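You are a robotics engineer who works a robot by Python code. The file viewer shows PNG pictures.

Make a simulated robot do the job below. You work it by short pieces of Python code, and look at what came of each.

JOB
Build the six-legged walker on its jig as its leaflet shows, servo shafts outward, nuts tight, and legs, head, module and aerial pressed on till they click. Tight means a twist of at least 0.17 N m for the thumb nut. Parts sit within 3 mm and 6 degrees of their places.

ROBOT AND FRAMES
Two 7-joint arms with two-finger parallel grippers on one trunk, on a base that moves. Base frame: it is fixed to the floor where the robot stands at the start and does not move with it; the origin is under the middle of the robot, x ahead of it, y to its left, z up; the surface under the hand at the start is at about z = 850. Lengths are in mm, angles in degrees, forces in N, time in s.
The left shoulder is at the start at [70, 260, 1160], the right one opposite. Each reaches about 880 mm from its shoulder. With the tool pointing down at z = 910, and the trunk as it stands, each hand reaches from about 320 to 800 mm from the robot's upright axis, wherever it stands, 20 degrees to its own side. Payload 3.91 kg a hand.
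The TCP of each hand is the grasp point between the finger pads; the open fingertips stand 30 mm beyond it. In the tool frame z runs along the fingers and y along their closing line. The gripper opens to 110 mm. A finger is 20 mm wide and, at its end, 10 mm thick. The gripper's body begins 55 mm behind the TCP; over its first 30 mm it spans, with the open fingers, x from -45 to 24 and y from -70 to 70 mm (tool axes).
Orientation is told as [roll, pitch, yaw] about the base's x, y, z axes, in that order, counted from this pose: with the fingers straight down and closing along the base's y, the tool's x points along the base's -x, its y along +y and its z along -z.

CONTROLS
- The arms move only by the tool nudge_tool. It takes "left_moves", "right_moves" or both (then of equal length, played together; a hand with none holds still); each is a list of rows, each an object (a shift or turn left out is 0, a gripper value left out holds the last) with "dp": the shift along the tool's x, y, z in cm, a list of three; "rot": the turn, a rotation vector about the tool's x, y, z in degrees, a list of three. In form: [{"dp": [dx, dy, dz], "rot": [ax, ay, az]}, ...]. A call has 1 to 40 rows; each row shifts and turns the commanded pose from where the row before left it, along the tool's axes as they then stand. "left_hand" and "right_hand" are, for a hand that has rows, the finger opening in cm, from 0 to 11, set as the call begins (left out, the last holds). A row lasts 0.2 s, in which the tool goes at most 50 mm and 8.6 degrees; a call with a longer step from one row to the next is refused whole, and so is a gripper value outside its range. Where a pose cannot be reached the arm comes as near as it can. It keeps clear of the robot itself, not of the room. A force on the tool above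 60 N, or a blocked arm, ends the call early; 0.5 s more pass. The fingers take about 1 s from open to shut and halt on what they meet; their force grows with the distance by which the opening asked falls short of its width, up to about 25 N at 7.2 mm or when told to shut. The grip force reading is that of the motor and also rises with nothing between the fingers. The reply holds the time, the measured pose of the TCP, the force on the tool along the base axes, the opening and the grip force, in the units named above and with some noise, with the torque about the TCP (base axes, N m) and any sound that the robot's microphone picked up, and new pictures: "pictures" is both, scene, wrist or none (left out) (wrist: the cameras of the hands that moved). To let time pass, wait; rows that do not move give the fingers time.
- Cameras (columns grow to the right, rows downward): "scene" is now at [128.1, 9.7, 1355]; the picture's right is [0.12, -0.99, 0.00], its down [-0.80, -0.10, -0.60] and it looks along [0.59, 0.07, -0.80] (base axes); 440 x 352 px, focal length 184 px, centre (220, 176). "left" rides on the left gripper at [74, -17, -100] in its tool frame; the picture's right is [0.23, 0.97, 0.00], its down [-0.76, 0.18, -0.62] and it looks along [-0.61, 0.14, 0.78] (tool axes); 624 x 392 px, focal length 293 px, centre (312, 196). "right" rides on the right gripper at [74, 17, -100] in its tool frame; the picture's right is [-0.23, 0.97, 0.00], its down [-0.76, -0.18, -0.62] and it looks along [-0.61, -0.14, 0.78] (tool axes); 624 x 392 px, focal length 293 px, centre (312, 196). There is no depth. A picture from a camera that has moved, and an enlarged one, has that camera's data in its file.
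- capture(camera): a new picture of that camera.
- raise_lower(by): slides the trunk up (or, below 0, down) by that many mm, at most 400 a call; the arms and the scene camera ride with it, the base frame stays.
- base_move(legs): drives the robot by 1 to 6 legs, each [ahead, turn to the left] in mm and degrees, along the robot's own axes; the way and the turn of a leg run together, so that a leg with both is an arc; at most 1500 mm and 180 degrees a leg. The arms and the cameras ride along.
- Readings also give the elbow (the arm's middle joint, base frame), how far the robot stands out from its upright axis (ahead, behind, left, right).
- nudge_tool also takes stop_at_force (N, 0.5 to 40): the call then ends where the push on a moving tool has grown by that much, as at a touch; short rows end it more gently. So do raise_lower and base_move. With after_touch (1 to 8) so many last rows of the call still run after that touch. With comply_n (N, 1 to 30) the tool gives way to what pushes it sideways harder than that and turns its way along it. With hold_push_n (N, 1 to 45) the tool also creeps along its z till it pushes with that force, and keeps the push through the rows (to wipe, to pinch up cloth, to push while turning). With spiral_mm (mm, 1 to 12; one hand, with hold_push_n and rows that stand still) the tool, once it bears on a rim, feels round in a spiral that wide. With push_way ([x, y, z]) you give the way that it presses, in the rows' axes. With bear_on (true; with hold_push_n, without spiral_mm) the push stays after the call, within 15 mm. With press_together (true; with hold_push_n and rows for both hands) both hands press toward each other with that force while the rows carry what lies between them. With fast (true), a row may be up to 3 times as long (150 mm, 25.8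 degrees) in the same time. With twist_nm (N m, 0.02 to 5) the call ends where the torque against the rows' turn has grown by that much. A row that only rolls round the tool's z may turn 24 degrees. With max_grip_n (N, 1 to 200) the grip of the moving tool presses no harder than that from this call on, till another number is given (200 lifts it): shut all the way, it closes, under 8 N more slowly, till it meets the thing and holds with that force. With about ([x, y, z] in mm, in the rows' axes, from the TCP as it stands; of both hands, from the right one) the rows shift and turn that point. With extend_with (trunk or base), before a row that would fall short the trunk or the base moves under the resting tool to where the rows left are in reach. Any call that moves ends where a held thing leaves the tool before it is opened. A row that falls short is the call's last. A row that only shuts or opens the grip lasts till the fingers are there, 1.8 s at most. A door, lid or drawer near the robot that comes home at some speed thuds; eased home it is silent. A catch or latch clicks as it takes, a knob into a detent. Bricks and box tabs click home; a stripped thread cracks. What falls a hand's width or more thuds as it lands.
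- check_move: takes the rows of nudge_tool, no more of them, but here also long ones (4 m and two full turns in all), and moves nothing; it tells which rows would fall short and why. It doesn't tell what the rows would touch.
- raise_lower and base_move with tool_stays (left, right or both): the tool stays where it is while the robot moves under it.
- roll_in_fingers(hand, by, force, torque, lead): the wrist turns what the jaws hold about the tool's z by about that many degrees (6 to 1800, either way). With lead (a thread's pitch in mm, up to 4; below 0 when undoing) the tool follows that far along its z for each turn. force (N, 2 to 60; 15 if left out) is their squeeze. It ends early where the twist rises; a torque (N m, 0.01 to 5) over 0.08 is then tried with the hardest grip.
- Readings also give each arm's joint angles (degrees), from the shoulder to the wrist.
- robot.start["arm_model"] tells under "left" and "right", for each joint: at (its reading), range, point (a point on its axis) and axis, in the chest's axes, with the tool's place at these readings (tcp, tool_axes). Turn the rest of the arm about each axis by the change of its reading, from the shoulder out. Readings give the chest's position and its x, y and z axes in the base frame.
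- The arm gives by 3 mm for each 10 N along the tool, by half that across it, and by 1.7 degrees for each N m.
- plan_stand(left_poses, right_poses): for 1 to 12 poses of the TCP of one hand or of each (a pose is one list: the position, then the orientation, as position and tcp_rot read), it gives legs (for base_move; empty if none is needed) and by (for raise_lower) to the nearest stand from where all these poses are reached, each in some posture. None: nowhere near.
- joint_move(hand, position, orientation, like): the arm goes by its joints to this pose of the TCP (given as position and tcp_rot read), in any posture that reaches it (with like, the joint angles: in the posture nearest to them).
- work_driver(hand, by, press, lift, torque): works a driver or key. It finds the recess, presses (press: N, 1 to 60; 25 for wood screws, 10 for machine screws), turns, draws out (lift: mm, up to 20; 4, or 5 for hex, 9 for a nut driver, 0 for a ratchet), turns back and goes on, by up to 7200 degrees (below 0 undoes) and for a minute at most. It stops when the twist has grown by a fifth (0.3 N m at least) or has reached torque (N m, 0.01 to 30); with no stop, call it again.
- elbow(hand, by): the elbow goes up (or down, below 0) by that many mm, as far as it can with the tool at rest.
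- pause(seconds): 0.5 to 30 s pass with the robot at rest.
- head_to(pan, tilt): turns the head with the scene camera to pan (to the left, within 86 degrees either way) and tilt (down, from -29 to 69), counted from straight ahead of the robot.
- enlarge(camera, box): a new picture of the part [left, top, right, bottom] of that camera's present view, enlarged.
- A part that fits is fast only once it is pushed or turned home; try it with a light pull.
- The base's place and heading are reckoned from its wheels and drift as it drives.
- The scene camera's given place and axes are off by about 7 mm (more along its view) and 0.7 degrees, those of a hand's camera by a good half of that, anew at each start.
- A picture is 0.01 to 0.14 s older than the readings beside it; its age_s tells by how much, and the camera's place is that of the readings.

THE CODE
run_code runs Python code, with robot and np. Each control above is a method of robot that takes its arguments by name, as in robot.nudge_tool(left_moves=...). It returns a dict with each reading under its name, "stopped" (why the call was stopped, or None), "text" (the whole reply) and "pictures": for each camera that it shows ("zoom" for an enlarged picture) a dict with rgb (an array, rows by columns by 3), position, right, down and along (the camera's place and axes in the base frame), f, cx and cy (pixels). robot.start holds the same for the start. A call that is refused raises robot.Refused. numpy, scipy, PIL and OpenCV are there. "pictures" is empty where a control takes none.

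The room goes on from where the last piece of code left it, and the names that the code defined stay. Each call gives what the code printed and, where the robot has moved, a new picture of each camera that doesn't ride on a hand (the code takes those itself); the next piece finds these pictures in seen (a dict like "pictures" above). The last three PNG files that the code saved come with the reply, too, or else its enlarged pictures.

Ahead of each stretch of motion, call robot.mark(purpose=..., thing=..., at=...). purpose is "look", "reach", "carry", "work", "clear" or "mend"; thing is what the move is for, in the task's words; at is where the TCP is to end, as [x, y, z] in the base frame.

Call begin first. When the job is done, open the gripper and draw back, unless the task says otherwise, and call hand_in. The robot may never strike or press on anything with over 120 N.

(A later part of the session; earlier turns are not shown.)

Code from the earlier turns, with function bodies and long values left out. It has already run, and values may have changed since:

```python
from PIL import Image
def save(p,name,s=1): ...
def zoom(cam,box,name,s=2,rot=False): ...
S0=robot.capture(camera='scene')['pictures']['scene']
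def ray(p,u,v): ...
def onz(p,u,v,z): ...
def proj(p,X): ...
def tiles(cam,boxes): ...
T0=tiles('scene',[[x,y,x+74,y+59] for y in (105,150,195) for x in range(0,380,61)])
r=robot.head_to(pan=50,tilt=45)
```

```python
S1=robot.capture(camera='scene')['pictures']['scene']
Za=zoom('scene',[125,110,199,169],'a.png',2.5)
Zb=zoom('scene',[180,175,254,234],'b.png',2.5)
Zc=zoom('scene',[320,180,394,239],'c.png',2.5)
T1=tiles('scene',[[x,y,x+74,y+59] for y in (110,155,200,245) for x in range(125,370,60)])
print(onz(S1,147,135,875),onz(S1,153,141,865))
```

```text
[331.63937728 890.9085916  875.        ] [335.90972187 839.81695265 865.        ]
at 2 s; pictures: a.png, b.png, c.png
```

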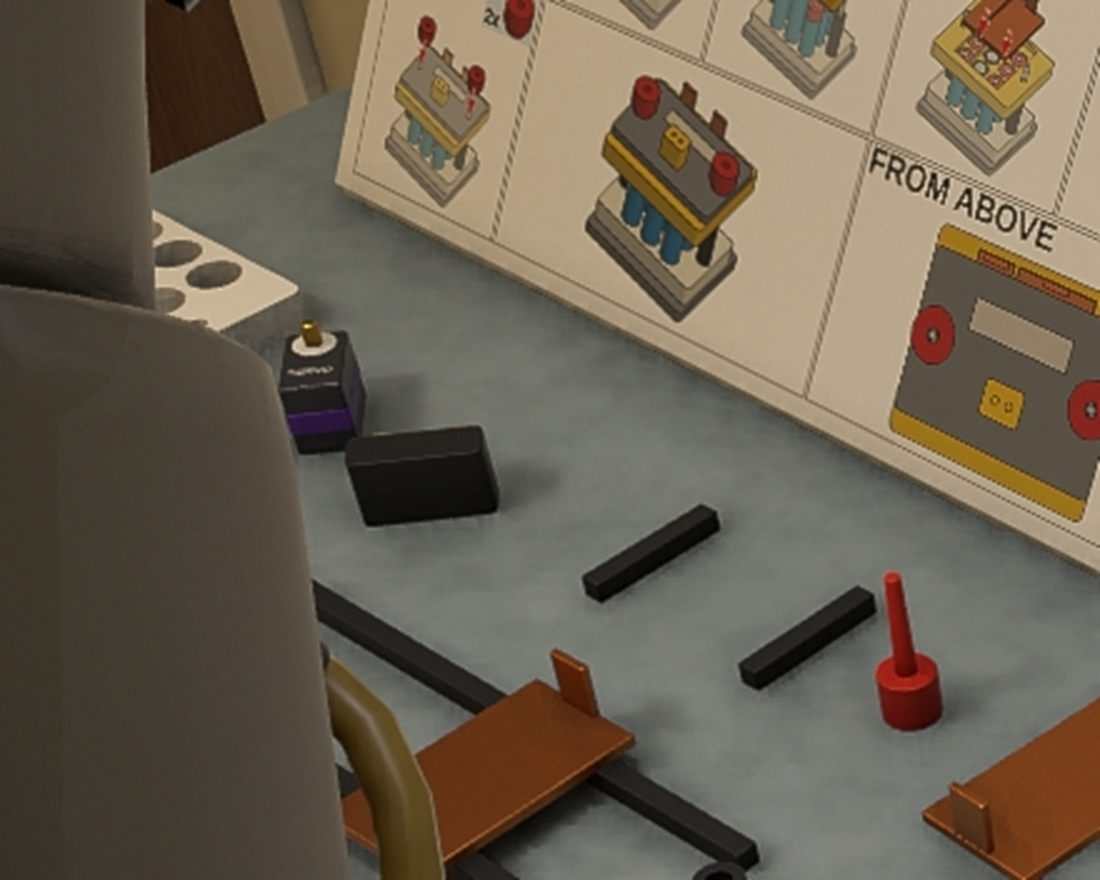

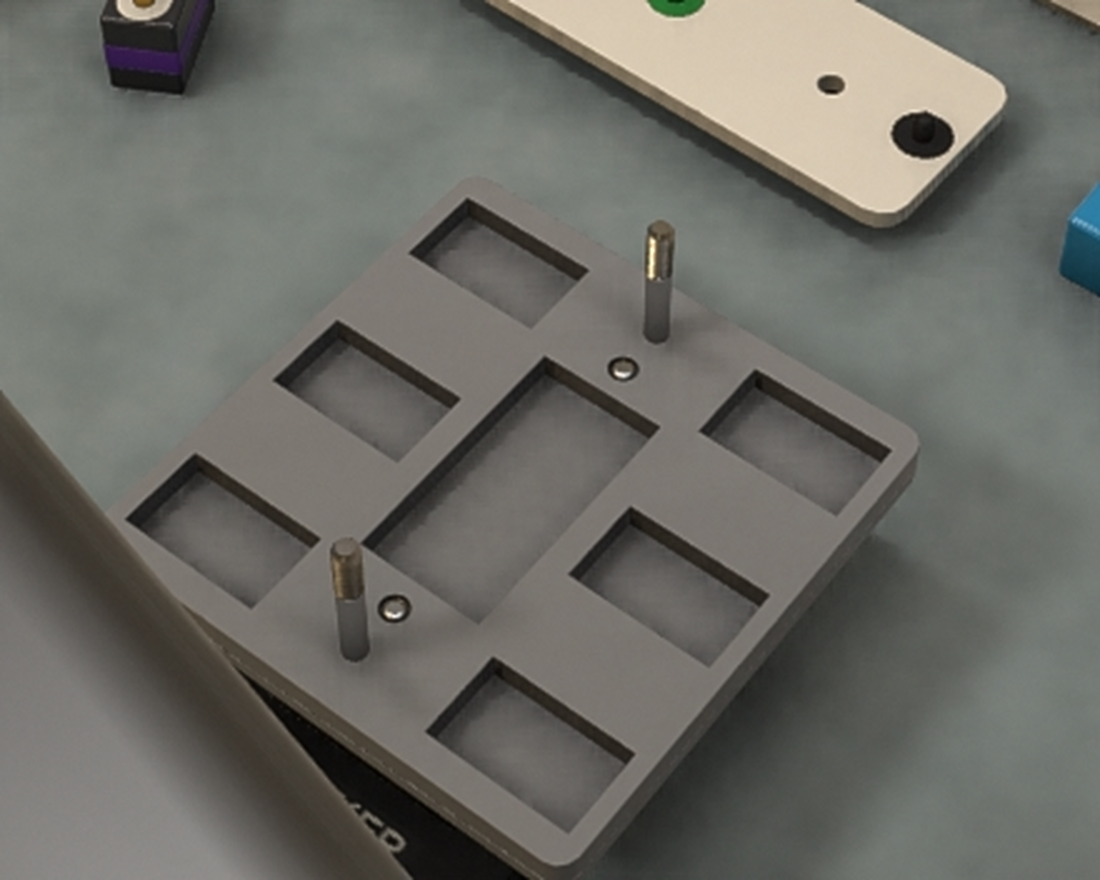

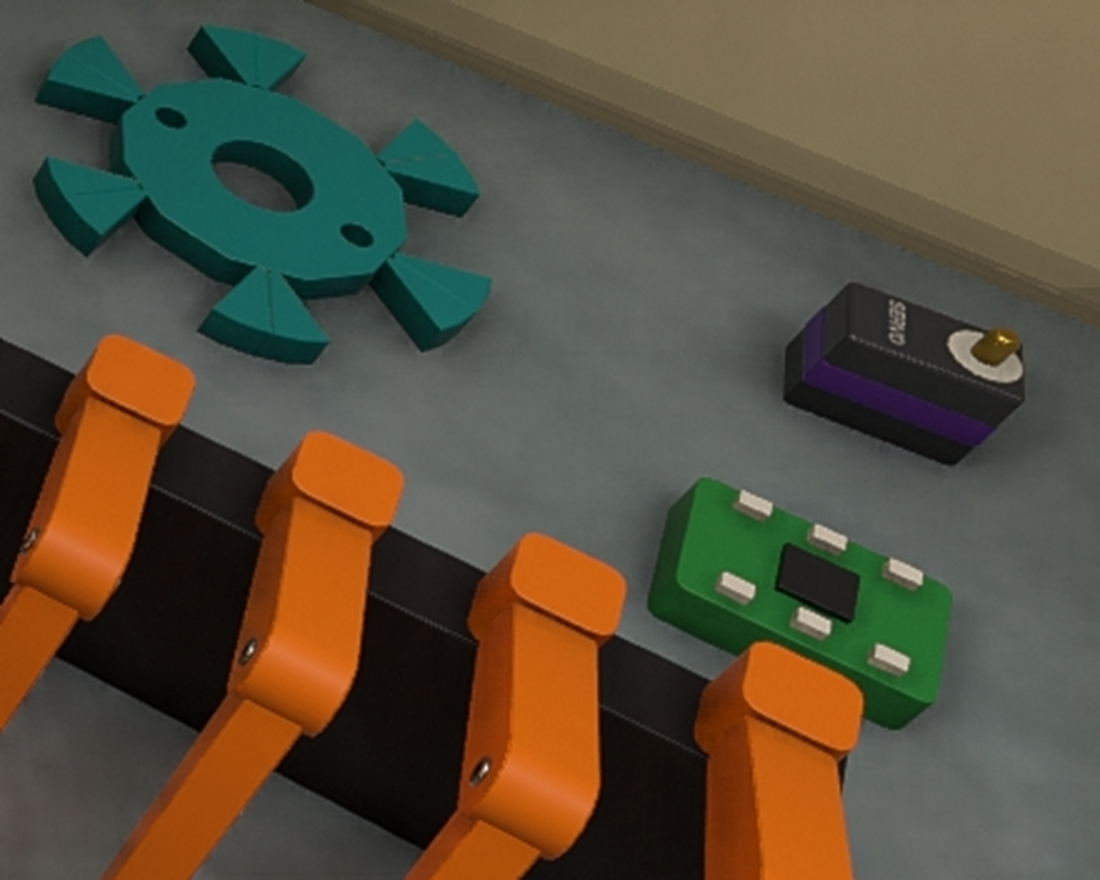

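```python
import time
from scipy.spatial.transform import Rotation as Rot
from scipy.optimize import least_squares
AM=robot.start['arm_model']
R0=np.diag([-1.,1,-1])
def Rof(rpy): return Rot.from_euler('xyz',rpy,degrees=True).as_matrix()@R0
def rpyof(R): return Rot.from_matrix(R@R0.T).as_euler('xyz',degrees=True)
def fk(h,q,pts=False):
    m=AM[h];R=np.eye(3);t=np.zeros(3);P=[]
    for i in range(7):
        p=np.array(m['point'][i]);a=np.array(m['axis'][i]);a=a/np.linalg.norm(a)
        P.append(R@p+t)
        Ri=Rot.from_rotvec(a*np.radians(q[i]-m['at'][i])).as_matrix()
        t=t+R@(p-Ri@p);R=R@Ri
    T=R@np.array(m['tcp'])+t;Rt=R@np.array(m['tool_axes']).T
    return (T,Rt,np.array(P)) if pts else (T,Rt)
for h in('left','right'):
    print(h,fk(h,AM[h]['at'],True))
    print(fk(h,[0,0,0,0,0,0,0],True))
def tryp(h,pos,yaw):
    r=robot.plan_stand(**{h+'_poses':[list(pos)+[0,0,yaw]]});return r['text']
for n,h,p,y in [('jigL','left',(308,335,930),12),('jigL','left',(308,335,930),102),('jigR','right',(308,335,930),12),('jigR','right',(308,335,930),102),('s5','left',(332,891,890),60),('s3','right',(749,0,890),100),('s3','left',(749,0,890),100),('n2','right',(540,-603,885),0)]:
    print(n,h,y,tryp(h,p,y))
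```

```text
left (array([475.4, 455.1,  44.1]), array([[-1.e+00, -4.e-04,  0.e+00],
       [-4.e-04,  1.e+00,  1.e-04],
       [ 0.e+00,  1.e-04, -1.e+00]]), array([[6.980e+01, 1.876e+02, 1.000e-01],
       [6.980e+01, 2.600e+02, 1.000e-01],
       [1.067e+02, 3.229e+02, 8.710e+01],
       [2.214e+02, 4.590e+02, 2.857e+02],
       [4.484e+02, 4.017e+02, 2.834e+02],
       [4.754e+02, 4.551e+02, 2.341e+02],
       [4.754e+02, 4.551e+02, 1.791e+02]]))
(array([  70.02875658,  260.06547076, -877.89827062]), array([[-9.99999997e-01, -2.99099587e-04,  2.75777882e-04],
       [-2.99090513e-04,  1.00000004e+00,  3.29446990e-05],
       [-2.75747744e-04,  3.28622164e-05, -9.99999966e-01]]), array([[ 6.98000000e+01,  1.87600000e+02,  1.00000000e-01],
       [ 6.98028231e+01,  2.60000000e+02,  1.00573079e-01],
       [ 6.98934825e+01,  2.60025583e+02, -1.13420399e+02],
       [ 1.00942277e+02,  2.60057821e+02, -3.78292503e+02],
       [ 6.99770744e+01,  2.60130348e+02, -6.10367342e+02],
       [ 6.99714550e+01,  2.60070223e+02, -6.87898280e+02],
       [ 6.99915279e+01,  2.60074523e+02, -7.42898276e+02]]))
right (array([ 3.815e+02, -6.020e+01, -2.000e-01]), array([[-1.e+00, -3.e-04,  0.e+00],
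       [-3.e-04,  1.e+00,  7.e-04],
       [ 0.e+00,  7.e-04, -1.e+00]]), array([[ 6.980e+01, -1.880e+02,  1.000e-01],
       [ 6.980e+01, -2.603e+02,  0.000e+00],
       [ 1.542e+02, -2.834e+02,  7.240e+01],
       [ 3.545e+02, -3.069e+02,  2.469e+02],
       [ 3.323e+02, -7.380e+01,  2.481e+02],
       [ 3.815e+02, -6.030e+01,  1.898e+02],
       [ 3.815e+02, -6.030e+01,  1.348e+02]]))
(array([  69.94953547, -260.10786269, -877.86376473]), array([[-9.99999980e-01,  2.45551773e-04,  2.64309199e-04],
       [ 2.45593742e-04,  1.00000025e+00,  1.59123724e-04],
       [-2.64060062e-04,  1.59188633e-04, -1.00000020e+00]]), array([[ 6.98000000e+01, -1.88000000e+02,  1.00000000e-01],
       [ 6.97295624e+01, -2.60300015e+02,  1.53142323e-01],
       [ 6.97782616e+01, -2.60312011e+02, -1.13419423e+02],
       [ 1.00869584e+02, -2.60273841e+02, -3.78289047e+02],
       [ 6.99209434e+01, -2.60221020e+02, -6.10392621e+02],
       [ 6.98891279e+01, -2.60180724e+02, -6.87863760e+02],
       [ 6.99138507e+01, -2.60134844e+02, -7.42863735e+02]]))
jigL left 12 legs: []
by: 100.0
jigL left 102 legs: []
by: 100.0
jigR right 12 legs: [[0.0, 30.0]]
by: 0.0
jigR right 102 legs: [[0.0, 30.0]]
by: 0.0
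s5 left 60 legs: [[0.0, -90.0], [-150.0, 0.0], [0.0, 90.0]]
by: 0.0
s3 right 100 legs: [[0.0, 45.0], [212.1, 0.0], [0.0, -45.0]]
by: 0.0
s3 left 100 legs: [[0.0, -45.0], [212.1, 0.0], [0.0, 45.0]]
by: 0.0
n2 right 0 legs: [[0.0, -90.0], [75.0, 0.0], [0.0, 90.0]]
by: 0.0
at 2 s; pictures: scene
```

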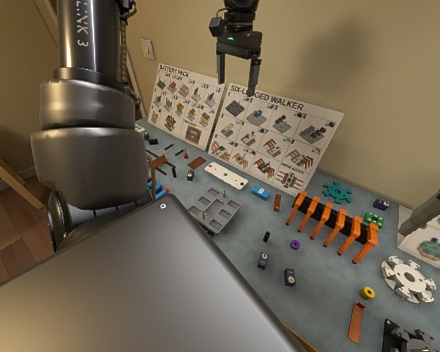

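```python
def axes0(h):
    m=AM[h];R=np.eye(3);A=[]
    for i in range(7):
        a=np.array(m['axis'][i]);a=a/np.linalg.norm(a)
        A.append(R@a);R=R@Rot.from_rotvec(a*np.radians(-m['at'][i])).as_matrix()
    return np.round(A,2)
print(axes0('left'),axes0('right'))
print(onz(S1,20,185,0),onz(S1,43,205,0),onz(S1,5,165,300))
# table leg, base rim
print(onz(S0,316,269,0),onz(S0,222,278,200),onz(S0,222,278,300))
# leaflet corners
print(onz(S0,66,162,850),onz(S0,184,155,850),onz(S0,263,149,850),onz(S0,366,143,850))
```

```text
[[ 0. -1. -0.]
 [ 1.  0.  0.]
 [-0. -0.  1.]
 [ 0. -1. -0.]
 [ 1.  0.  0.]
 [ 0. -1. -0.]
 [-0. -0.  1.]] [[ 0. -1. -0.]
 [-1.  0. -0.]
 [ 0.  0. -1.]
 [-0. -1. -0.]
 [-1.  0. -0.]
 [-0. -1. -0.]
 [ 0.  0. -1.]]
[-633.62162905 2307.01283204    0.        ] [-486.20391935 1863.86867122    0.        ] [-559.48692612 2196.75921126  300.        ]
[ 436.98982378 -597.40968751    0.        ] [281.51149973  17.16045827 200.        ] [268.2291188   16.51453115 300.        ]
[494.2605942  615.91110867 850.        ] [579.98252542 200.3547384  850.        ] [647.44432202 -92.60934087 850.        ] [ 730.19497756 -495.74741652  850.        ]
at 2 s; pictures: none, as the robot has not moved
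```

```python
def rodr(a,t):
    K=np.array([[0,-a[2],a[1]],[a[2],0,-a[0]],[-a[1],a[0],0]]);return np.eye(3)+np.sin(t)*K+(1-np.cos(t))*K@K
MD={h:dict(p=np.array(AM[h]['point']),a=np.array([np.array(a)/np.linalg.norm(a) for a in AM[h]['axis']]),at=np.array(AM[h]['at']),rg=np.array(AM[h]['range']),tcp=np.array(AM[h]['tcp']),Rt=np.array(AM[h]['tool_axes']).T) for h in('left','right')}
def fkj(h,q):
    m=MD[h];R=np.eye(3);t=np.zeros(3);P=[];A=[]
    for i in range(7):
        p=m['p'][i];a=m['a'][i];P.append(R@p+t);A.append(R@a)
        Ri=rodr(a,np.radians(q[i]-m['at'][i]));t=t+R@(p-Ri@p);R=R@Ri
    T=R@m['tcp']+t;P=np.array(P);A=np.array(A)
    J=np.vstack([np.cross(A,T-P).T,A.T*200])
    return T,R@m['Rt'],J,P
def marg(h,q):
    rg=MD[h]['rg'];return np.minimum(q-rg[:,0],rg[:,1]-q)
def ik(h,T,R,q0,it=40,null=1.0):
    q=np.array(q0,float);rg=MD[h]['rg']
    for k in range(it):
        t,r,J,P=fkj(h,q)
        e=np.r_[T-t,200*Rot.from_matrix(R@r.T).as_rotvec()]
        n=np.linalg.norm(e)
        if n>80:e=e*80/n
        Jp=J.T@np.linalg.inv(J@J.T+25*np.eye(6))
        g=(np.exp(-(q-rg[:,0])/12)-np.exp(-(rg[:,1]-q)/12))*0.15*null*(k<it-4)
        dq=Jp@e+(np.eye(7)-Jp@J)@g
        q=np.clip(q+np.degrees(dq),rg[:,0],rg[:,1])
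    t,r,J,P=fkj(h,q)
    return q,np.linalg.norm(np.r_[T-t,200*Rot.from_matrix(R@r.T).as_rotvec()]),P
rng=np.random.default_rng(0)
def allik(h,T,R,n=14):
    out=[];rg=MD[h]['rg']
    for s in [MD[h]['at']]+[rng.uniform(rg[:,0],rg[:,1]) for i in range(n)]:
        q,e,P=ik(h,T,R,s,50)
        if e<1 and not any(np.abs(q-o[0]).max()<25 for o in out): out.append((q,marg(h,q).min(),P[3]))
    return sorted(out,key=lambda o:-o[1])
np.set_printoptions(suppress=True,linewidth=160,precision=2)
d,l=20,70
for n,h,p,y in [('jigL','left',(373,261,930),-90),('jigL','left',(373,261,930),90),('jigL','left',(373,261,930),0),('jigR','right',(373,261,930),90),('jigR','right',(373,261,930),-90),('s5','left',(516,799,890),50),('s3','right',(731,-161,890),90),('n2','right',(398,-705,885),0),('s1','right',(335,63,890),0),('leg','left',(579,20,930),0),('leg','right',(579,-60,930),0)]:
    T=np.array(p,float)-[d,l,1159]
    print(n,h,y)
    for o in allik(h,T,Rof([0,0,y])): print('    ',o[0].round(),round(o[1]),o[2].round())
```

```text
jigL left -90
     [ 121.   22. -125.  142.  -55.    2.  111.] 2 [386. 381. 172.]
jigL left 90
     [ 121.   22. -125.  142.  -54.    2.  -69.] 2 [386. 381. 173.]
jigL left 0
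     [ 118.   24. -120.  142.  -59.    3. -158.] 2 [390. 391. 156.]
jigR right 90
jigR right -90
s5 left 50
     [ 102.   42.  134.   38.   60.   45. -129.] 13 [334. 530.  36.]
     [  47.   39.   28.   55.    6. -114.   -2.] 1 [ 296.  511. -174.]
     [  49.   38.   39.   53.  -24. -114.   21.] 1 [ 302.  510. -167.]
     [  54.   40.   46.   43.  -52. -114.   43.] 1 [ 305.  522. -141.]
s3 right 90
     [  64.   -2.  -17.   43.   42. -111. -121.] 4 [ 422. -239. -140.]
     [  63.   -3.   13.   45.  -38. -111.  -57.] 4 [ 420. -248. -145.]
     [  97.   -1. -146.   30.  -60.   51.   42.] 1 [ 448. -239.   20.]
     [ 97.  -5. 147.  30.  61.  51. 144.] 0 [ 449. -248.   19.]
n2 right 0
     [-47. 121. -16.  66. -28.  42. 102.] 19 [ 227. -590.  104.]
     [-51. 114.   6.  60. -54.  35.  84.] 15 [ 209. -606.   74.]
     [121.  48. 134.  66.  28.  42. 140.] 13 [ 286. -555.  104.]
     [ 109.   73. -129.   47.  -78.   18.   64.] 6 [ 203. -615.   25.]
s1 right 0
     [ 110.   -8. -112.  128.  -58.    2. -138.] 15 [ 421. -178.  119.]
leg left 0
     [ 104.  -13. -111.   62.  -75.   23.  166.] 6 [424. 147.  77.]
     [ 118.  -19. -140.   74.  -36.   40. -169.] 3 [391. 119. 144.]
leg right 0
at 2 s; pictures: none, as the robot has not moved
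```

```python
def Rz(a): return Rot.from_euler('z',a,degrees=True).as_matrix()
def fam(h,T,yaw=None):
    # margin of joints 1-6 in the elbow-up family, and the yaw at which q7=0
    best=None
    for s in ([115,5,-120,100,-60,20,0],[118,30,-130,60,-60,40,0]):
        y=165 if h=='left' else -165
        q,e,P=ik(h,T,Rof([0,0,y]),s,40,null=2)
        m=marg(h,q)[:6].min() if e<1 else -e
        if best is None or m>best[0]: best=(m,q,P[3])
        if e<1:break
    return best
tasks=[('left','s5',(516,799,890)),('left','head',(508,748,890)),('left','aer',(529,547,885)),('left','sL',(449,435,890)),('left','cover',(542,344,885)),('left','batt',(546,181,885)),
('left','pLn',(321,306,935)),('left','pLf',(425,306,935)),('left','hd',(295,261,960)),('left','ae',(451,261,960)),
('right','s3',(731,-161,890)),('right','s4',(559,-486,890)),('right','n2',(398,-705,885)),('right','mod',(677,-154,885)),('right','s2',(338,-11,890)),('right','s1',(335,63,890)),('right','n1',(436,13,885)),('right','leg1',(579,60,940)),('right','leg6',(579,-136,940)),
('right','pRn',(321,216,935)),('right','pRf',(425,216,935)),('right','lLn',(321,316,960)),('right','lLf',(425,316,960))]
def evalst(d,l,th,zc,verb=False):
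    out=[]
    for h,n,p in tasks:
        T=Rz(-th)@(np.array(p,float)-[d,l,zc]);m,q,E=fam(h,T);out.append(m)
        if verb:print(h,n,T.round(),round(m),q.round(),E.round())
    return np.round(out).astype(int)
t=time.time()
print([t[1] for t in tasks])
for d,l,th,zc in [(30,120,12,1159),(30,120,12,1220),(0,120,12,1200),(0,130,8,1200),(0,110,16,1200),(0,100,20,1200),(20,130,16,1200),(20,140,12,1200)]:
    print((d,l,th,zc),evalst(d,l,th,zc))
print(time.time()-t)
zoom('scene',[370,270,440,352],'a.png',1)
```

```text
['s5', 'head', 'aer', 'sL', 'cover', 'batt', 'pLn', 'pLf', 'hd', 'ae', 's3', 's4', 'n2', 'mod', 's2', 's1', 'n1', 'leg1', 'leg6', 'pRn', 'pRf', 'lLn', 'lLf']
(30, 120, 12, 1159) [ 12  14  19  22  23  12   1  23  -5  27  16   3   0  17 -94 -25   8  23  15  11  18   1   5]
(30, 120, 12, 1220) [ 14  18  21  23  23  11   4  25   1  26  19  12  16  20 -49   2  13  23  17   9  17  -8   4]
(0, 120, 12, 1200) [-40  16  20  22  23   9   9  25   6  26  17  11   3  19 -27   4  17  22  17  12  19   1   5]
(0, 130, 8, 1200) [ 12  16  20  22  23  13   5  25   3  26  12  13 -20  19  -6   6  20  23  18  10  16  -8   2]
(0, 110, 16, 1200) [-126    9   20   23   22    4   12   25    9   23   17    9   12   18  -48    2   14   22   15   14   22    4    8]
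(0, 100, 20, 1200) [-170  -64   20   23   20  -16   15   25   11   19   17    5   17   18  -69   -4   11   21   14   16   25    6   12]
(20, 130, 16, 1200) [  0  17  21  23  23   3   9  26   6  21  17   7  11  18 -88 -28   8  22  14  14  23   5  11]
(20, 140, 12, 1200) [ 16  17  21  23  23   8   6  26   4  24  17  10   3  19 -67 -11  11  22  16  12  20   2   8]
5.464272975921631
at 2 s; pictures: a.png
```

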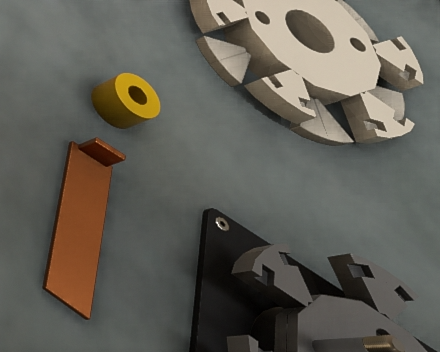

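```python
from PIL import ImageDraw
def show(p,name,s=2.5,pts=None,lines=None,crop=None,grid=False,gain=1.0):
    a=np.asarray(p['rgb']).astype(float)
    a=(255*(a/255)**(1/gain)).clip(0,255).astype('uint8')
    im=Image.fromarray(a)
    x0=y0=0
    if crop is not None: x0,y0=crop[:2];im=im.crop(crop)
    im=im.resize((int(im.width*s),int(im.height*s)),Image.BICUBIC);d=ImageDraw.Draw(im)
    f=lambda X:tuple((proj(p,X)-[x0,y0])*s)
    for X in (pts if pts is not None else []):
        u,v=f(X);d.line([u-5,v,u+5,v],fill=(255,0,0));d.line([u,v-5,u,v+5],fill=(255,0,0))
    for L in (lines if lines is not None else []):
        d.line([f(X) for X in L],fill=(0,255,0),width=1)
    im.save(name)
show(T0[6],'a.png');show(T0[13],'b.png');show(S0,'c.png',6,crop=(260,130,440,340),gain=1.6)
print(T0[6]['f'],T0[6]['cx'],T0[6]['cy'])
```

```text
1094.7 -868.1 422.8
at 2 s; pictures: a.png, b.png, c.png
```

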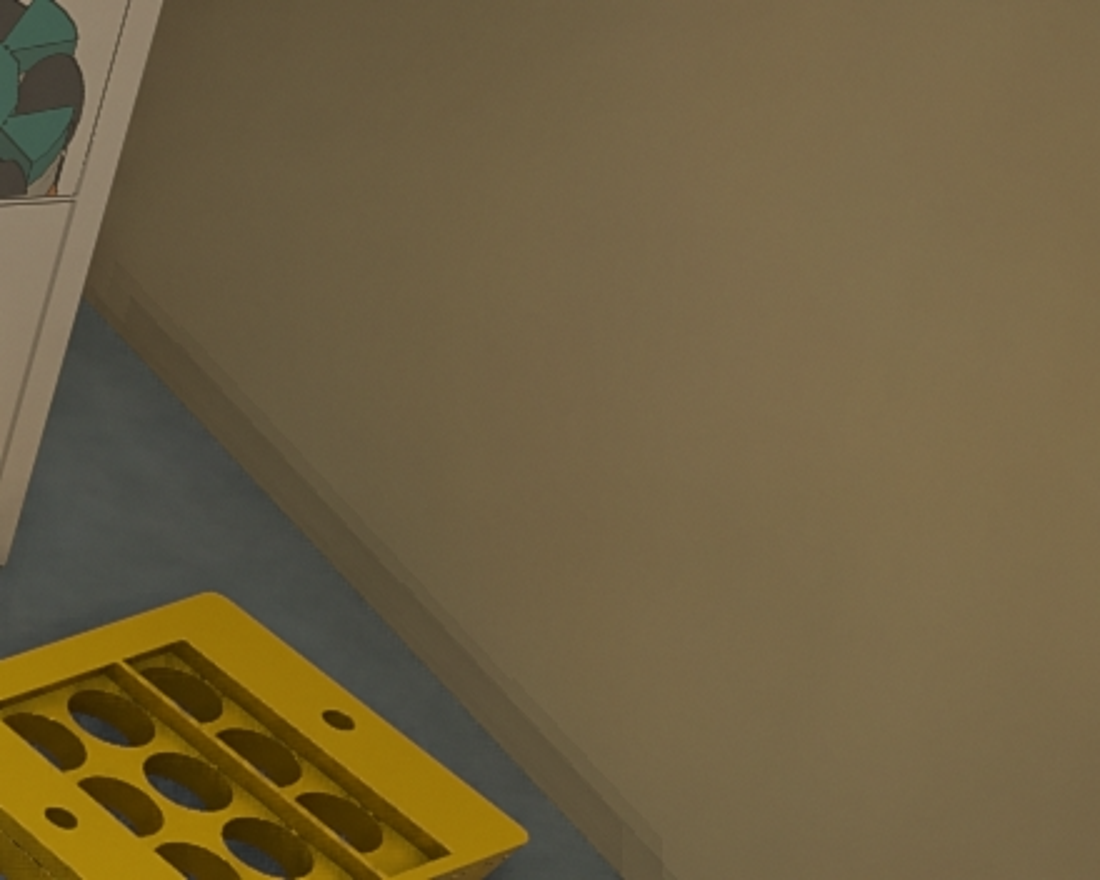

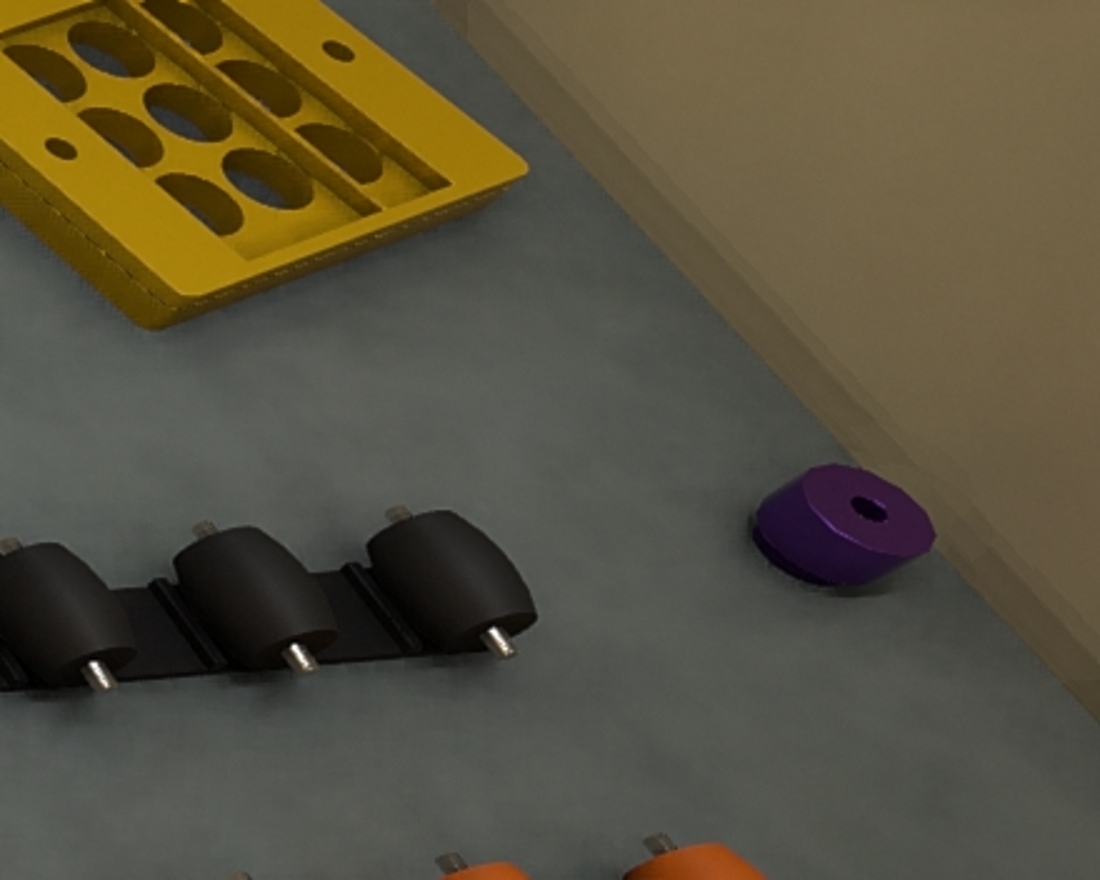

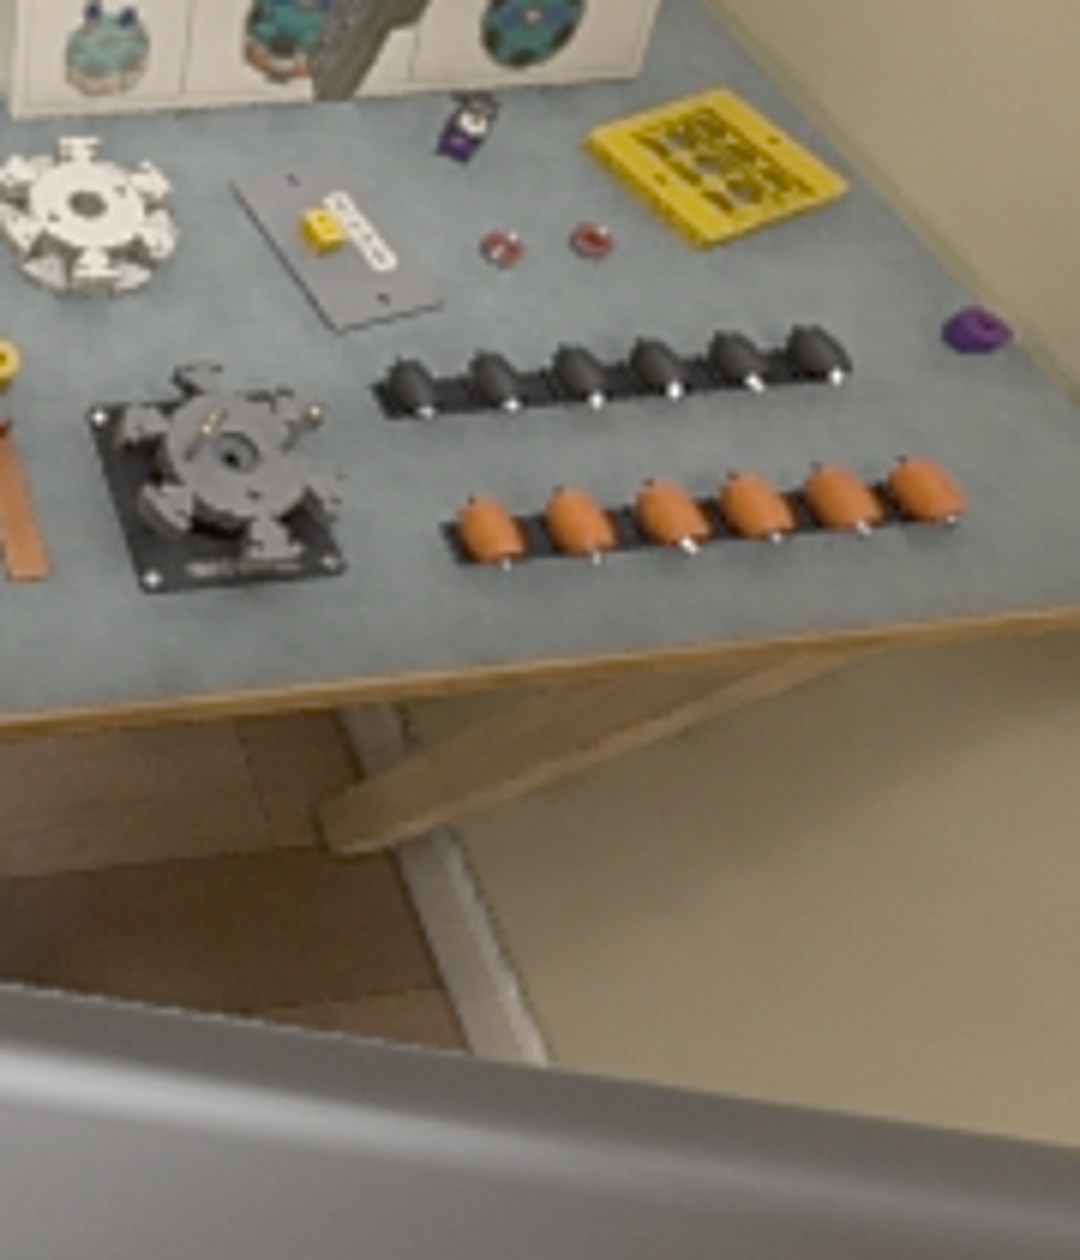

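```python
TH=12.4
def B(X): return Rz(-TH)@np.array(X,float)
print('skirt',B(onz(S0,260+340/6,130+712/6,0)),B(onz(S0,260+470/6,130+1050/6,0)))
print('skirt top',B(onz(S0,260+402/6,130+708/6,90)),B(onz(S0,260+550/6,130+1065/6,90)))
print('table right edge',B(onz(T0[13],430/2.5,0,850)),B(onz(T0[13],1100/2.5,725/2.5,850)))
print('nut top',B(onz(T0[13],868/2.5,508/2.5,864)))
print('back edge',B(onz(Zc,305/2.5,0,850)),B(onz(Zc,1100/2.5,325/2.5,850)))
print('s3 corners',[B(onz(Zc,u/2.5,v/2.5,850)) for u,v in[(785,402),(953,465)]], B(onz(Zc,985/2.5,355/2.5,878)))
RA=zoom('right',[300,170,460,270],'a.png',2,True)
RB=zoom('right',[0,150,160,250],'b.png',2,True)
RC=zoom('right',[420,0,624,128],'c.png',2,True)
```

```text
skirt [ 424.19 -734.65    0.  ] [  95.85 -732.12    0.  ]
skirt top [ 402.13 -757.     90.  ] [  79.92 -753.49   90.  ]
table right edge [ 560.38 -729.53  850.  ] [ 347.1  -730.42  850.  ]
nut top [ 395.44 -703.67  864.  ]
back edge [798.39 -25.2  850.  ] [ 798.74 -198.74  850.  ]
s3 corners [array([ 728.36, -143.42,  850.  ]), array([ 731.68, -175.79,  850.  ])] [ 736.61 -166.33  878.  ]
at 2 s; pictures: a.png, b.png, c.png
```

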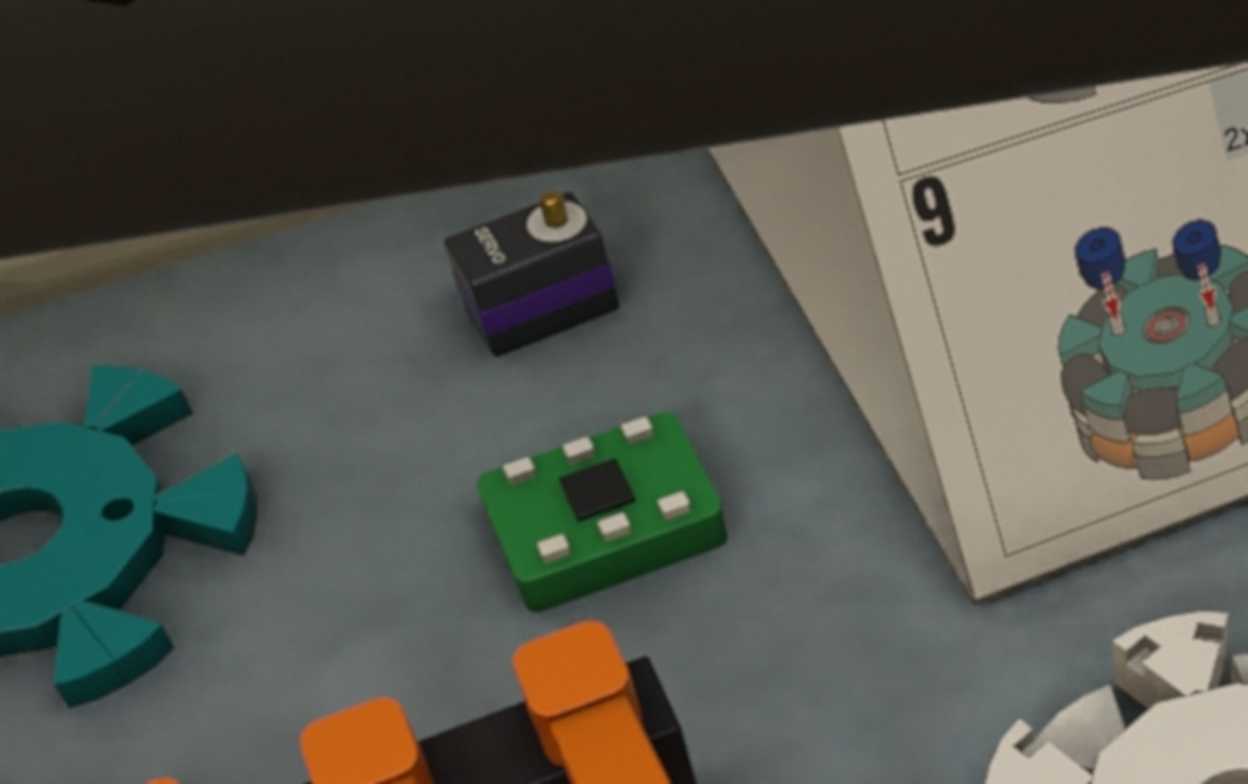

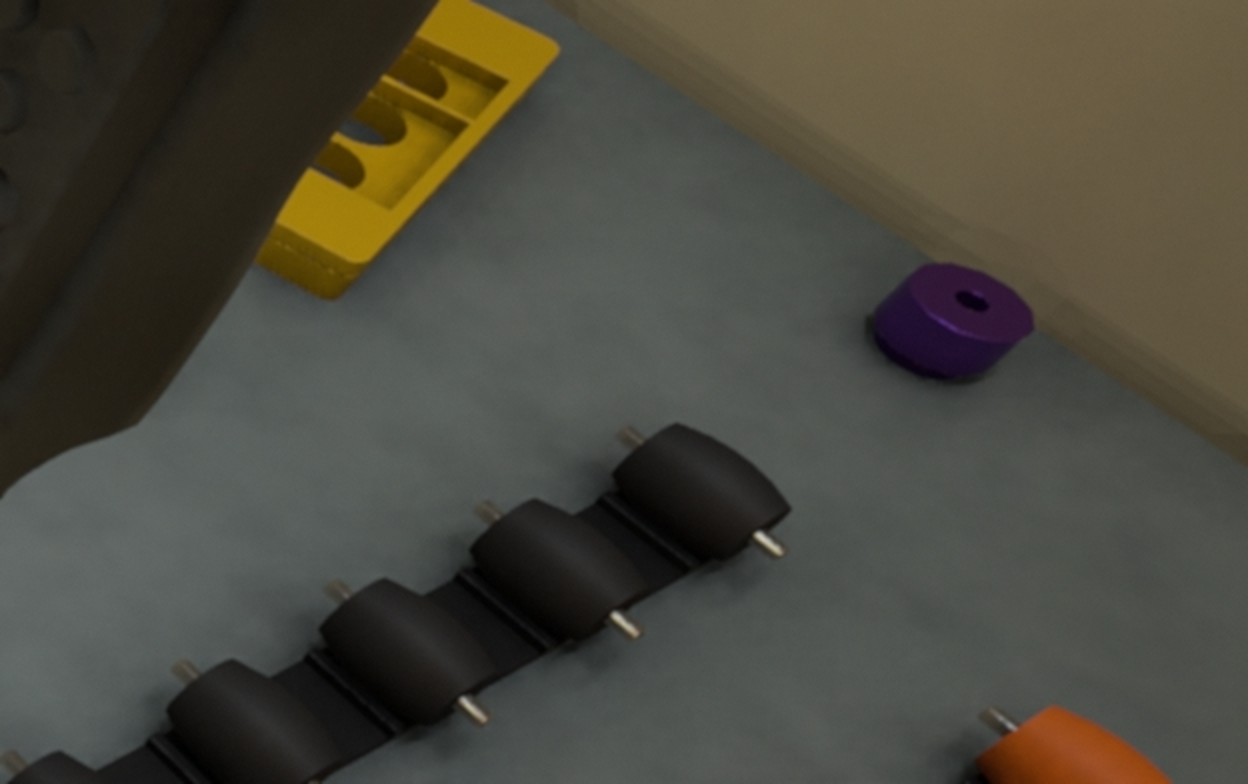

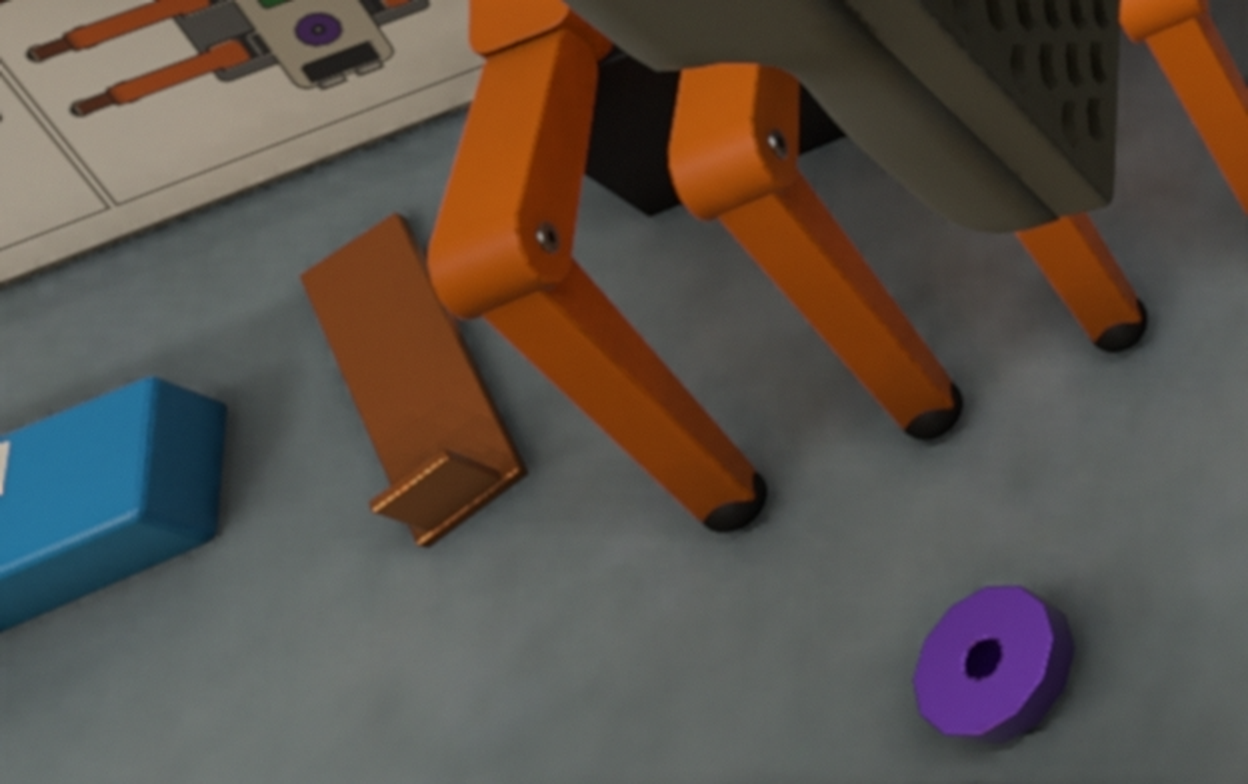

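```python
st=robot.start
def boxl(T,R,lo,hi):
    c=lambda i,j,k:np.array(T)+R@np.array([(lo,hi)[i][0],(lo,hi)[j][1],(lo,hi)[k][2]],float)
    L=[]
    for k in(0,1):L.append([c(0,0,k),c(1,0,k),c(1,1,k),c(0,1,k),c(0,0,k)])
    for i in(0,1):
        for j in(0,1):L.append([c(i,j,0),c(i,j,1)])
    return L
G=robot.enlarge(camera='scene',box=[160,0,300,112])['pictures']['zoom']
T=st['left_position'];R=Rof(st['left_tcp_rot'])
show(G,'a.png',2.5,lines=boxl(T,R,(-45,-70,-85),(24,70,-55))+boxl(T,R,(-10,55,-30),(10,65,30))+boxl(T,R,(-10,-65,-30),(10,-55,30)),pts=[np.array(T)+R@[74,-17,-100],np.array(T)+R@[0,0,-135],np.array(T)+R@[0,0,-190]],gain=1.5)
T=st['right_position'];R=Rof(st['right_tcp_rot'])
show(S0,'b.png',6,crop=(220,0,400,160),lines=boxl(T,R,(-45,-70,-85),(24,70,-55))+boxl(T,R,(-10,55,-30),(10,65,30))+boxl(T,R,(-10,-65,-30),(10,-55,30)),pts=[np.array(T)+R@[74,17,-100],np.array(T)+R@[0,0,-135],np.array(T)+R@[0,0,-190]],gain=1.5)
```

```text
at 2 s; pictures: a.png, b.png
```

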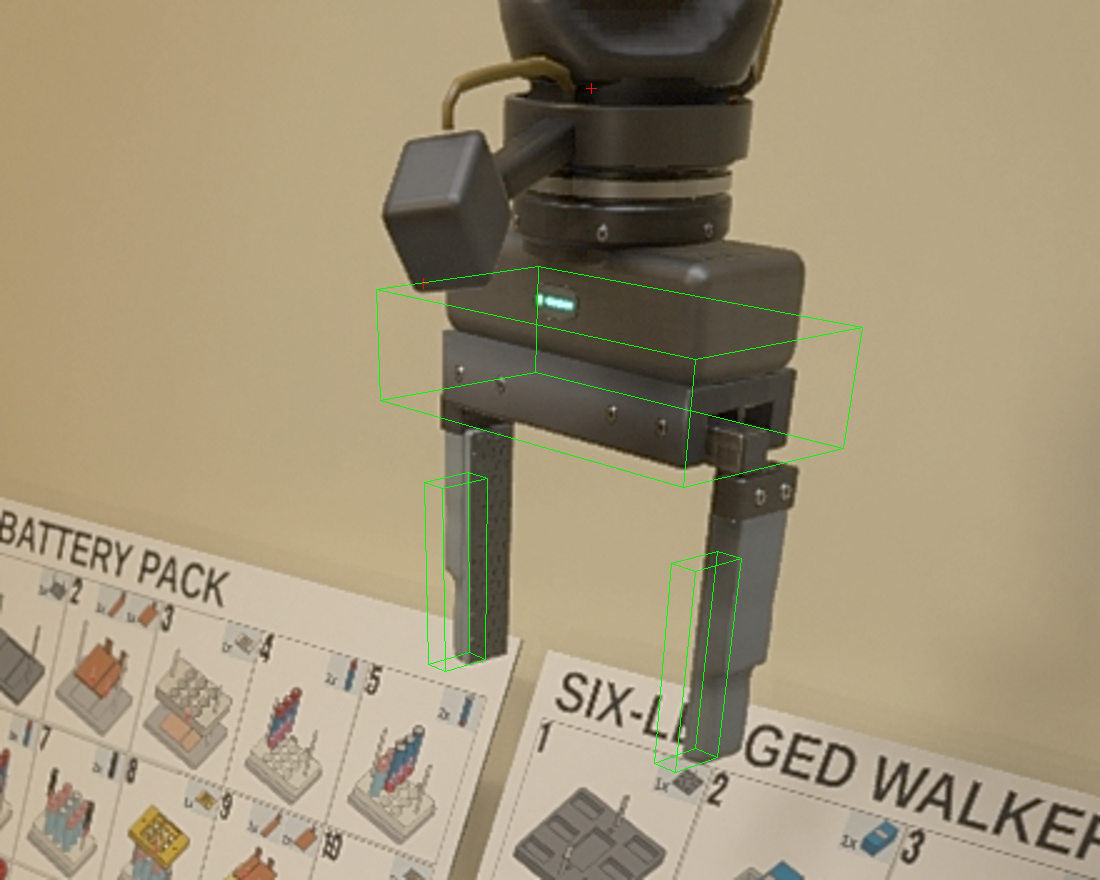

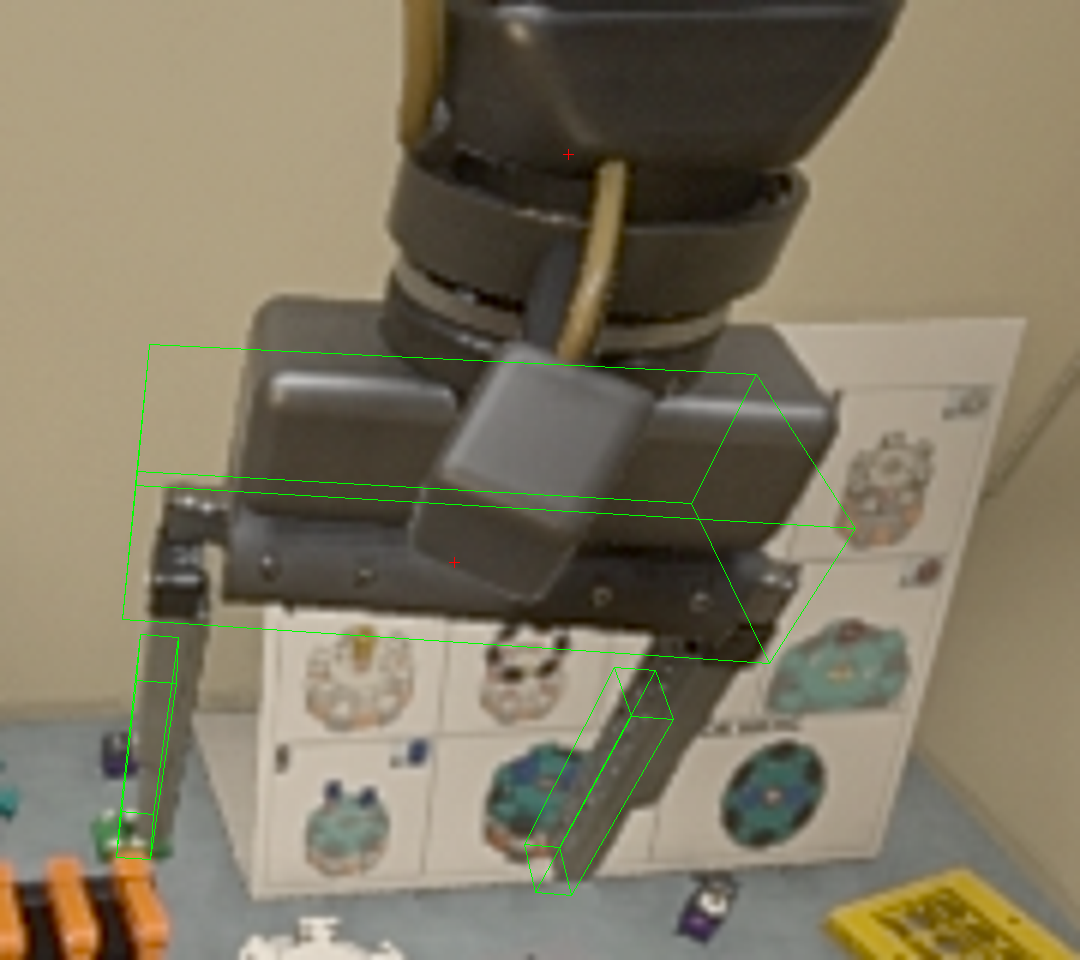

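```python
def fam(h,T,Rt=None):
    best=None
    for s in ([115,5,-120,100,-60,20,0],[105,30,-135,50,-60,40,0],[108,0,-135,45,-60,40,0]):
        y=165 if h=='left' else -165
        # free yaw: keep q7 mid-range by choosing yaw from the bearing
        sh=np.array([70,260 if h=='left' else -260]);b=np.degrees(np.arctan2(*(T[:2]-sh)[::-1]))
        y=b+180+(45 if h=='left' else -45)
        q,e,P=ik(h,T,Rof([0,0,y]),s,40,null=2)
        m=marg(h,q)[:6].min() if e<1 else -e
        if best is None or m>best[0]: best=(m,q,P[3])
        if e<1:break
    return best
tasks=[('left','s5',(516,799,890)),('left','head',(508,748,890)),('left','batt',(546,181,885)),('left','pLn',(321,306,935)),('left','hd',(295,261,960)),('left','mid',(373,261,940)),
('right','s3',(739,-161,890)),('right','s4',(559,-486,890)),('right','n2',(385,-677,883)),('right','s2',(338,-11,890)),('right','s1',(335,63,890)),('right','leg1',(579,60,940)),
('right','pRn',(321,216,935)),('right','pLn',(321,306,935)),('right','nut',(316,261,960)),('right','lLn',(321,316,960)),('right','lLf',(425,316,960))]
print('      ',[t[1] for t in tasks])
for d,l,th in [(0,130,10),(-10,130,12),(0,120,14),(10,140,12),(10,130,16)]:
    print(d,l,th)
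    for zc in (1170,1230,1290,1340):
        print('  ',zc,evalst(d,l,th,zc))
```

```text
['s5', 'head', 'batt', 'pLn', 'hd', 'mid', 's3', 's4', 'n2', 's2', 's1', 'leg1', 'pRn', 'pLn', 'nut', 'lLn', 'lLf']
0 130 10
   1170 [  5  15  10   6   4  20  12   9   6 -39   2  22  13   2   8   2   5]
   1230 [ 4 18 10  9  6 22 12 16 19  0  7 23 11  1  6  0  4]
   1290 [-13  22   8  14  10  24   3  23  25   8  14  23  11   1   5  -4   4]
   1340 [-72  21   6  20  16  23 -56  29  21  16  21  24  11   1   5  -4   3]
-10 130 12
   1170 [-51  15   6  10   8  24  11   8   9 -39   2  22  15   5  10   4   7]
   1230 [-53  18   5  13  10  25  10  16  21   0   7  22  13   3   9   3   7]
   1290 [-86  17   3  18  14  24   1  23  24   8  14  23  13   3   8   2   6]
   1340 [-124    6   -6   23   19   23  -62   30   19   16   21   24   13    3    8    2    6]
0 120 14
   1170 [-77  15   6   9   7  23  15   6   0 -61   0  22  15   5  10   4   8]
   1230 [-78  18   5  12   9  25  19  14  18 -17   5  22  13   3   8   3   7]
   1290 [-110   13    3   17   13   24   19   23   34    6   12   23   12    3    8    2    7]
   1340 [-142    0   -2   23   18   23    8   30   30   13   20   24   13    3    8    2    6]
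10 140 12
   1170 [ 11  15   7   7   5  21  15   7   9 -74 -17  22  14   4  10   4   8]
   1230 [ 11  19   6  10   7  23  19  15  22 -29   3  22  13   3   8   3   8]
   1290 [ 4 22  5 15 11 23 19 23 25  4 10 23 12  3  7  2  7]
   1340 [-41  25   2  21  17  23   8  30  20  12  18  24  13   3   7   2   7]
10 130 16
   1170 [-43  15   2  10   8  23  15   3  28 -97 -36  21  16   7  12   6  11]
   1230 [-49  19   2  13  10  21  19  13  22 -49   1  22  14   5  10   5  11]
   1290 [-86  18  -5  18  14  21  22  24  35   2   8  23  14   5   9   4  10]
   1340 [-129    6  -44   22   19   21   24   32   29   10   16   24   14    5    9    4   10]
at 2 s; pictures: none, as the robot has not moved
```

```python
LA=zoom('left',[125,0,285,60],'a.png',2)
LB=zoom('left',[230,0,390,60],'b.png',2)
def simjm(h,q0,q1,n=10):
    T0_,_,_,_=fkj(h,np.array(q0,float));T1_,_,_,_=fkj(h,np.array(q1,float))
    for s in np.linspace(0,1,n+1):
        q=np.array(q0)*(1-s)+np.array(q1)*s;T,R,J,P=fkj(h,q)
        print(round(s,1),T.round(),R[:,2].round(2),'elbow',P[3].round())
d,l,th=10,145,12
T=Rz(-th)@(np.array((546,181,1050),float)-[d,l,1290]);print(T)
for y in (-102,78):
    q,e,P=ik('left',T,Rof([0,0,y]),[115,5,-120,100,-60,20,100 if y<0 else -80],50,2);print(y,q.round(),e)
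    simjm('left',st['left_joint angles'],q)
```

```text
[ 531.77  -76.23 -240.  ]
-102 [ 108.  -17. -120.   70.  -62.   28.   76.] 2.78044008242957e-11
0.0 [475. 455.  44.] [-0. -0. -1.] elbow [222. 459. 285.]
0.1 [420. 571.  17.] [ 0.14 -0.17 -0.98] elbow [142. 546. 239.]
0.2 [380. 628. -68.] [ 0.24 -0.36 -0.9 ] elbow [ 92. 607. 152.]
0.3 [ 380.  614. -178.] [ 0.28 -0.56 -0.78] elbow [ 87. 636.  46.]
0.4 [ 419.  534. -271.] [ 0.23 -0.73 -0.64] elbow [129. 631. -52.]
0.5 [ 473.  408. -322.] [ 0.09 -0.84 -0.53] elbow [ 208.  593. -119.]
0.6 [ 515.  262. -329.] [-0.11 -0.87 -0.49] elbow [ 302.  526. -140.]
0.7 [ 530.  127. -310.] [-0.29 -0.77 -0.56] elbow [ 386.  437. -113.]
0.8 [ 524.   22. -286.] [-0.38 -0.57 -0.73] elbow [439. 335. -51.]
0.9 [ 518.  -43. -266.] [-0.28 -0.29 -0.91] elbow [447. 228.  27.]
1.0 [ 532.  -76. -240.] [-0. -0. -1.] elbow [411. 126.  98.]
78 [ 108.  -17. -120.   70.  -62.   28. -103.] 2.784251908175296e-11
0.0 [475. 455.  44.] [-0. -0. -1.] elbow [222. 459. 285.]
0.1 [420. 571.  17.] [ 0.14 -0.17 -0.98] elbow [142. 546. 239.]
0.2 [380. 628. -68.] [ 0.24 -0.36 -0.9 ] elbow [ 92. 607. 152.]
0.3 [ 380.  614. -178.] [ 0.28 -0.56 -0.78] elbow [ 87. 636.  46.]
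0.4 [ 419.  534. -271.] [ 0.23 -0.73 -0.64] elbow [129. 631. -52.]
0.5 [ 473.  407. -322.] [ 0.09 -0.84 -0.53] elbow [ 208.  593. -119.]
0.6 [ 515.  262. -329.] [-0.11 -0.87 -0.49] elbow [ 302.  526. -140.]
0.7 [ 530.  127. -310.] [-0.29 -0.77 -0.56] elbow [ 386.  437. -113.]
0.8 [ 524.   22. -286.] [-0.38 -0.57 -0.73] elbow [439. 335. -51.]
0.9 [ 518.  -44. -266.] [-0.28 -0.29 -0.91] elbow [447. 228.  27.]
1.0 [ 532.  -76. -240.] [ 0.  0. -1.] elbow [411. 126.  98.]
at 2 s; pictures: a.png, b.png
```

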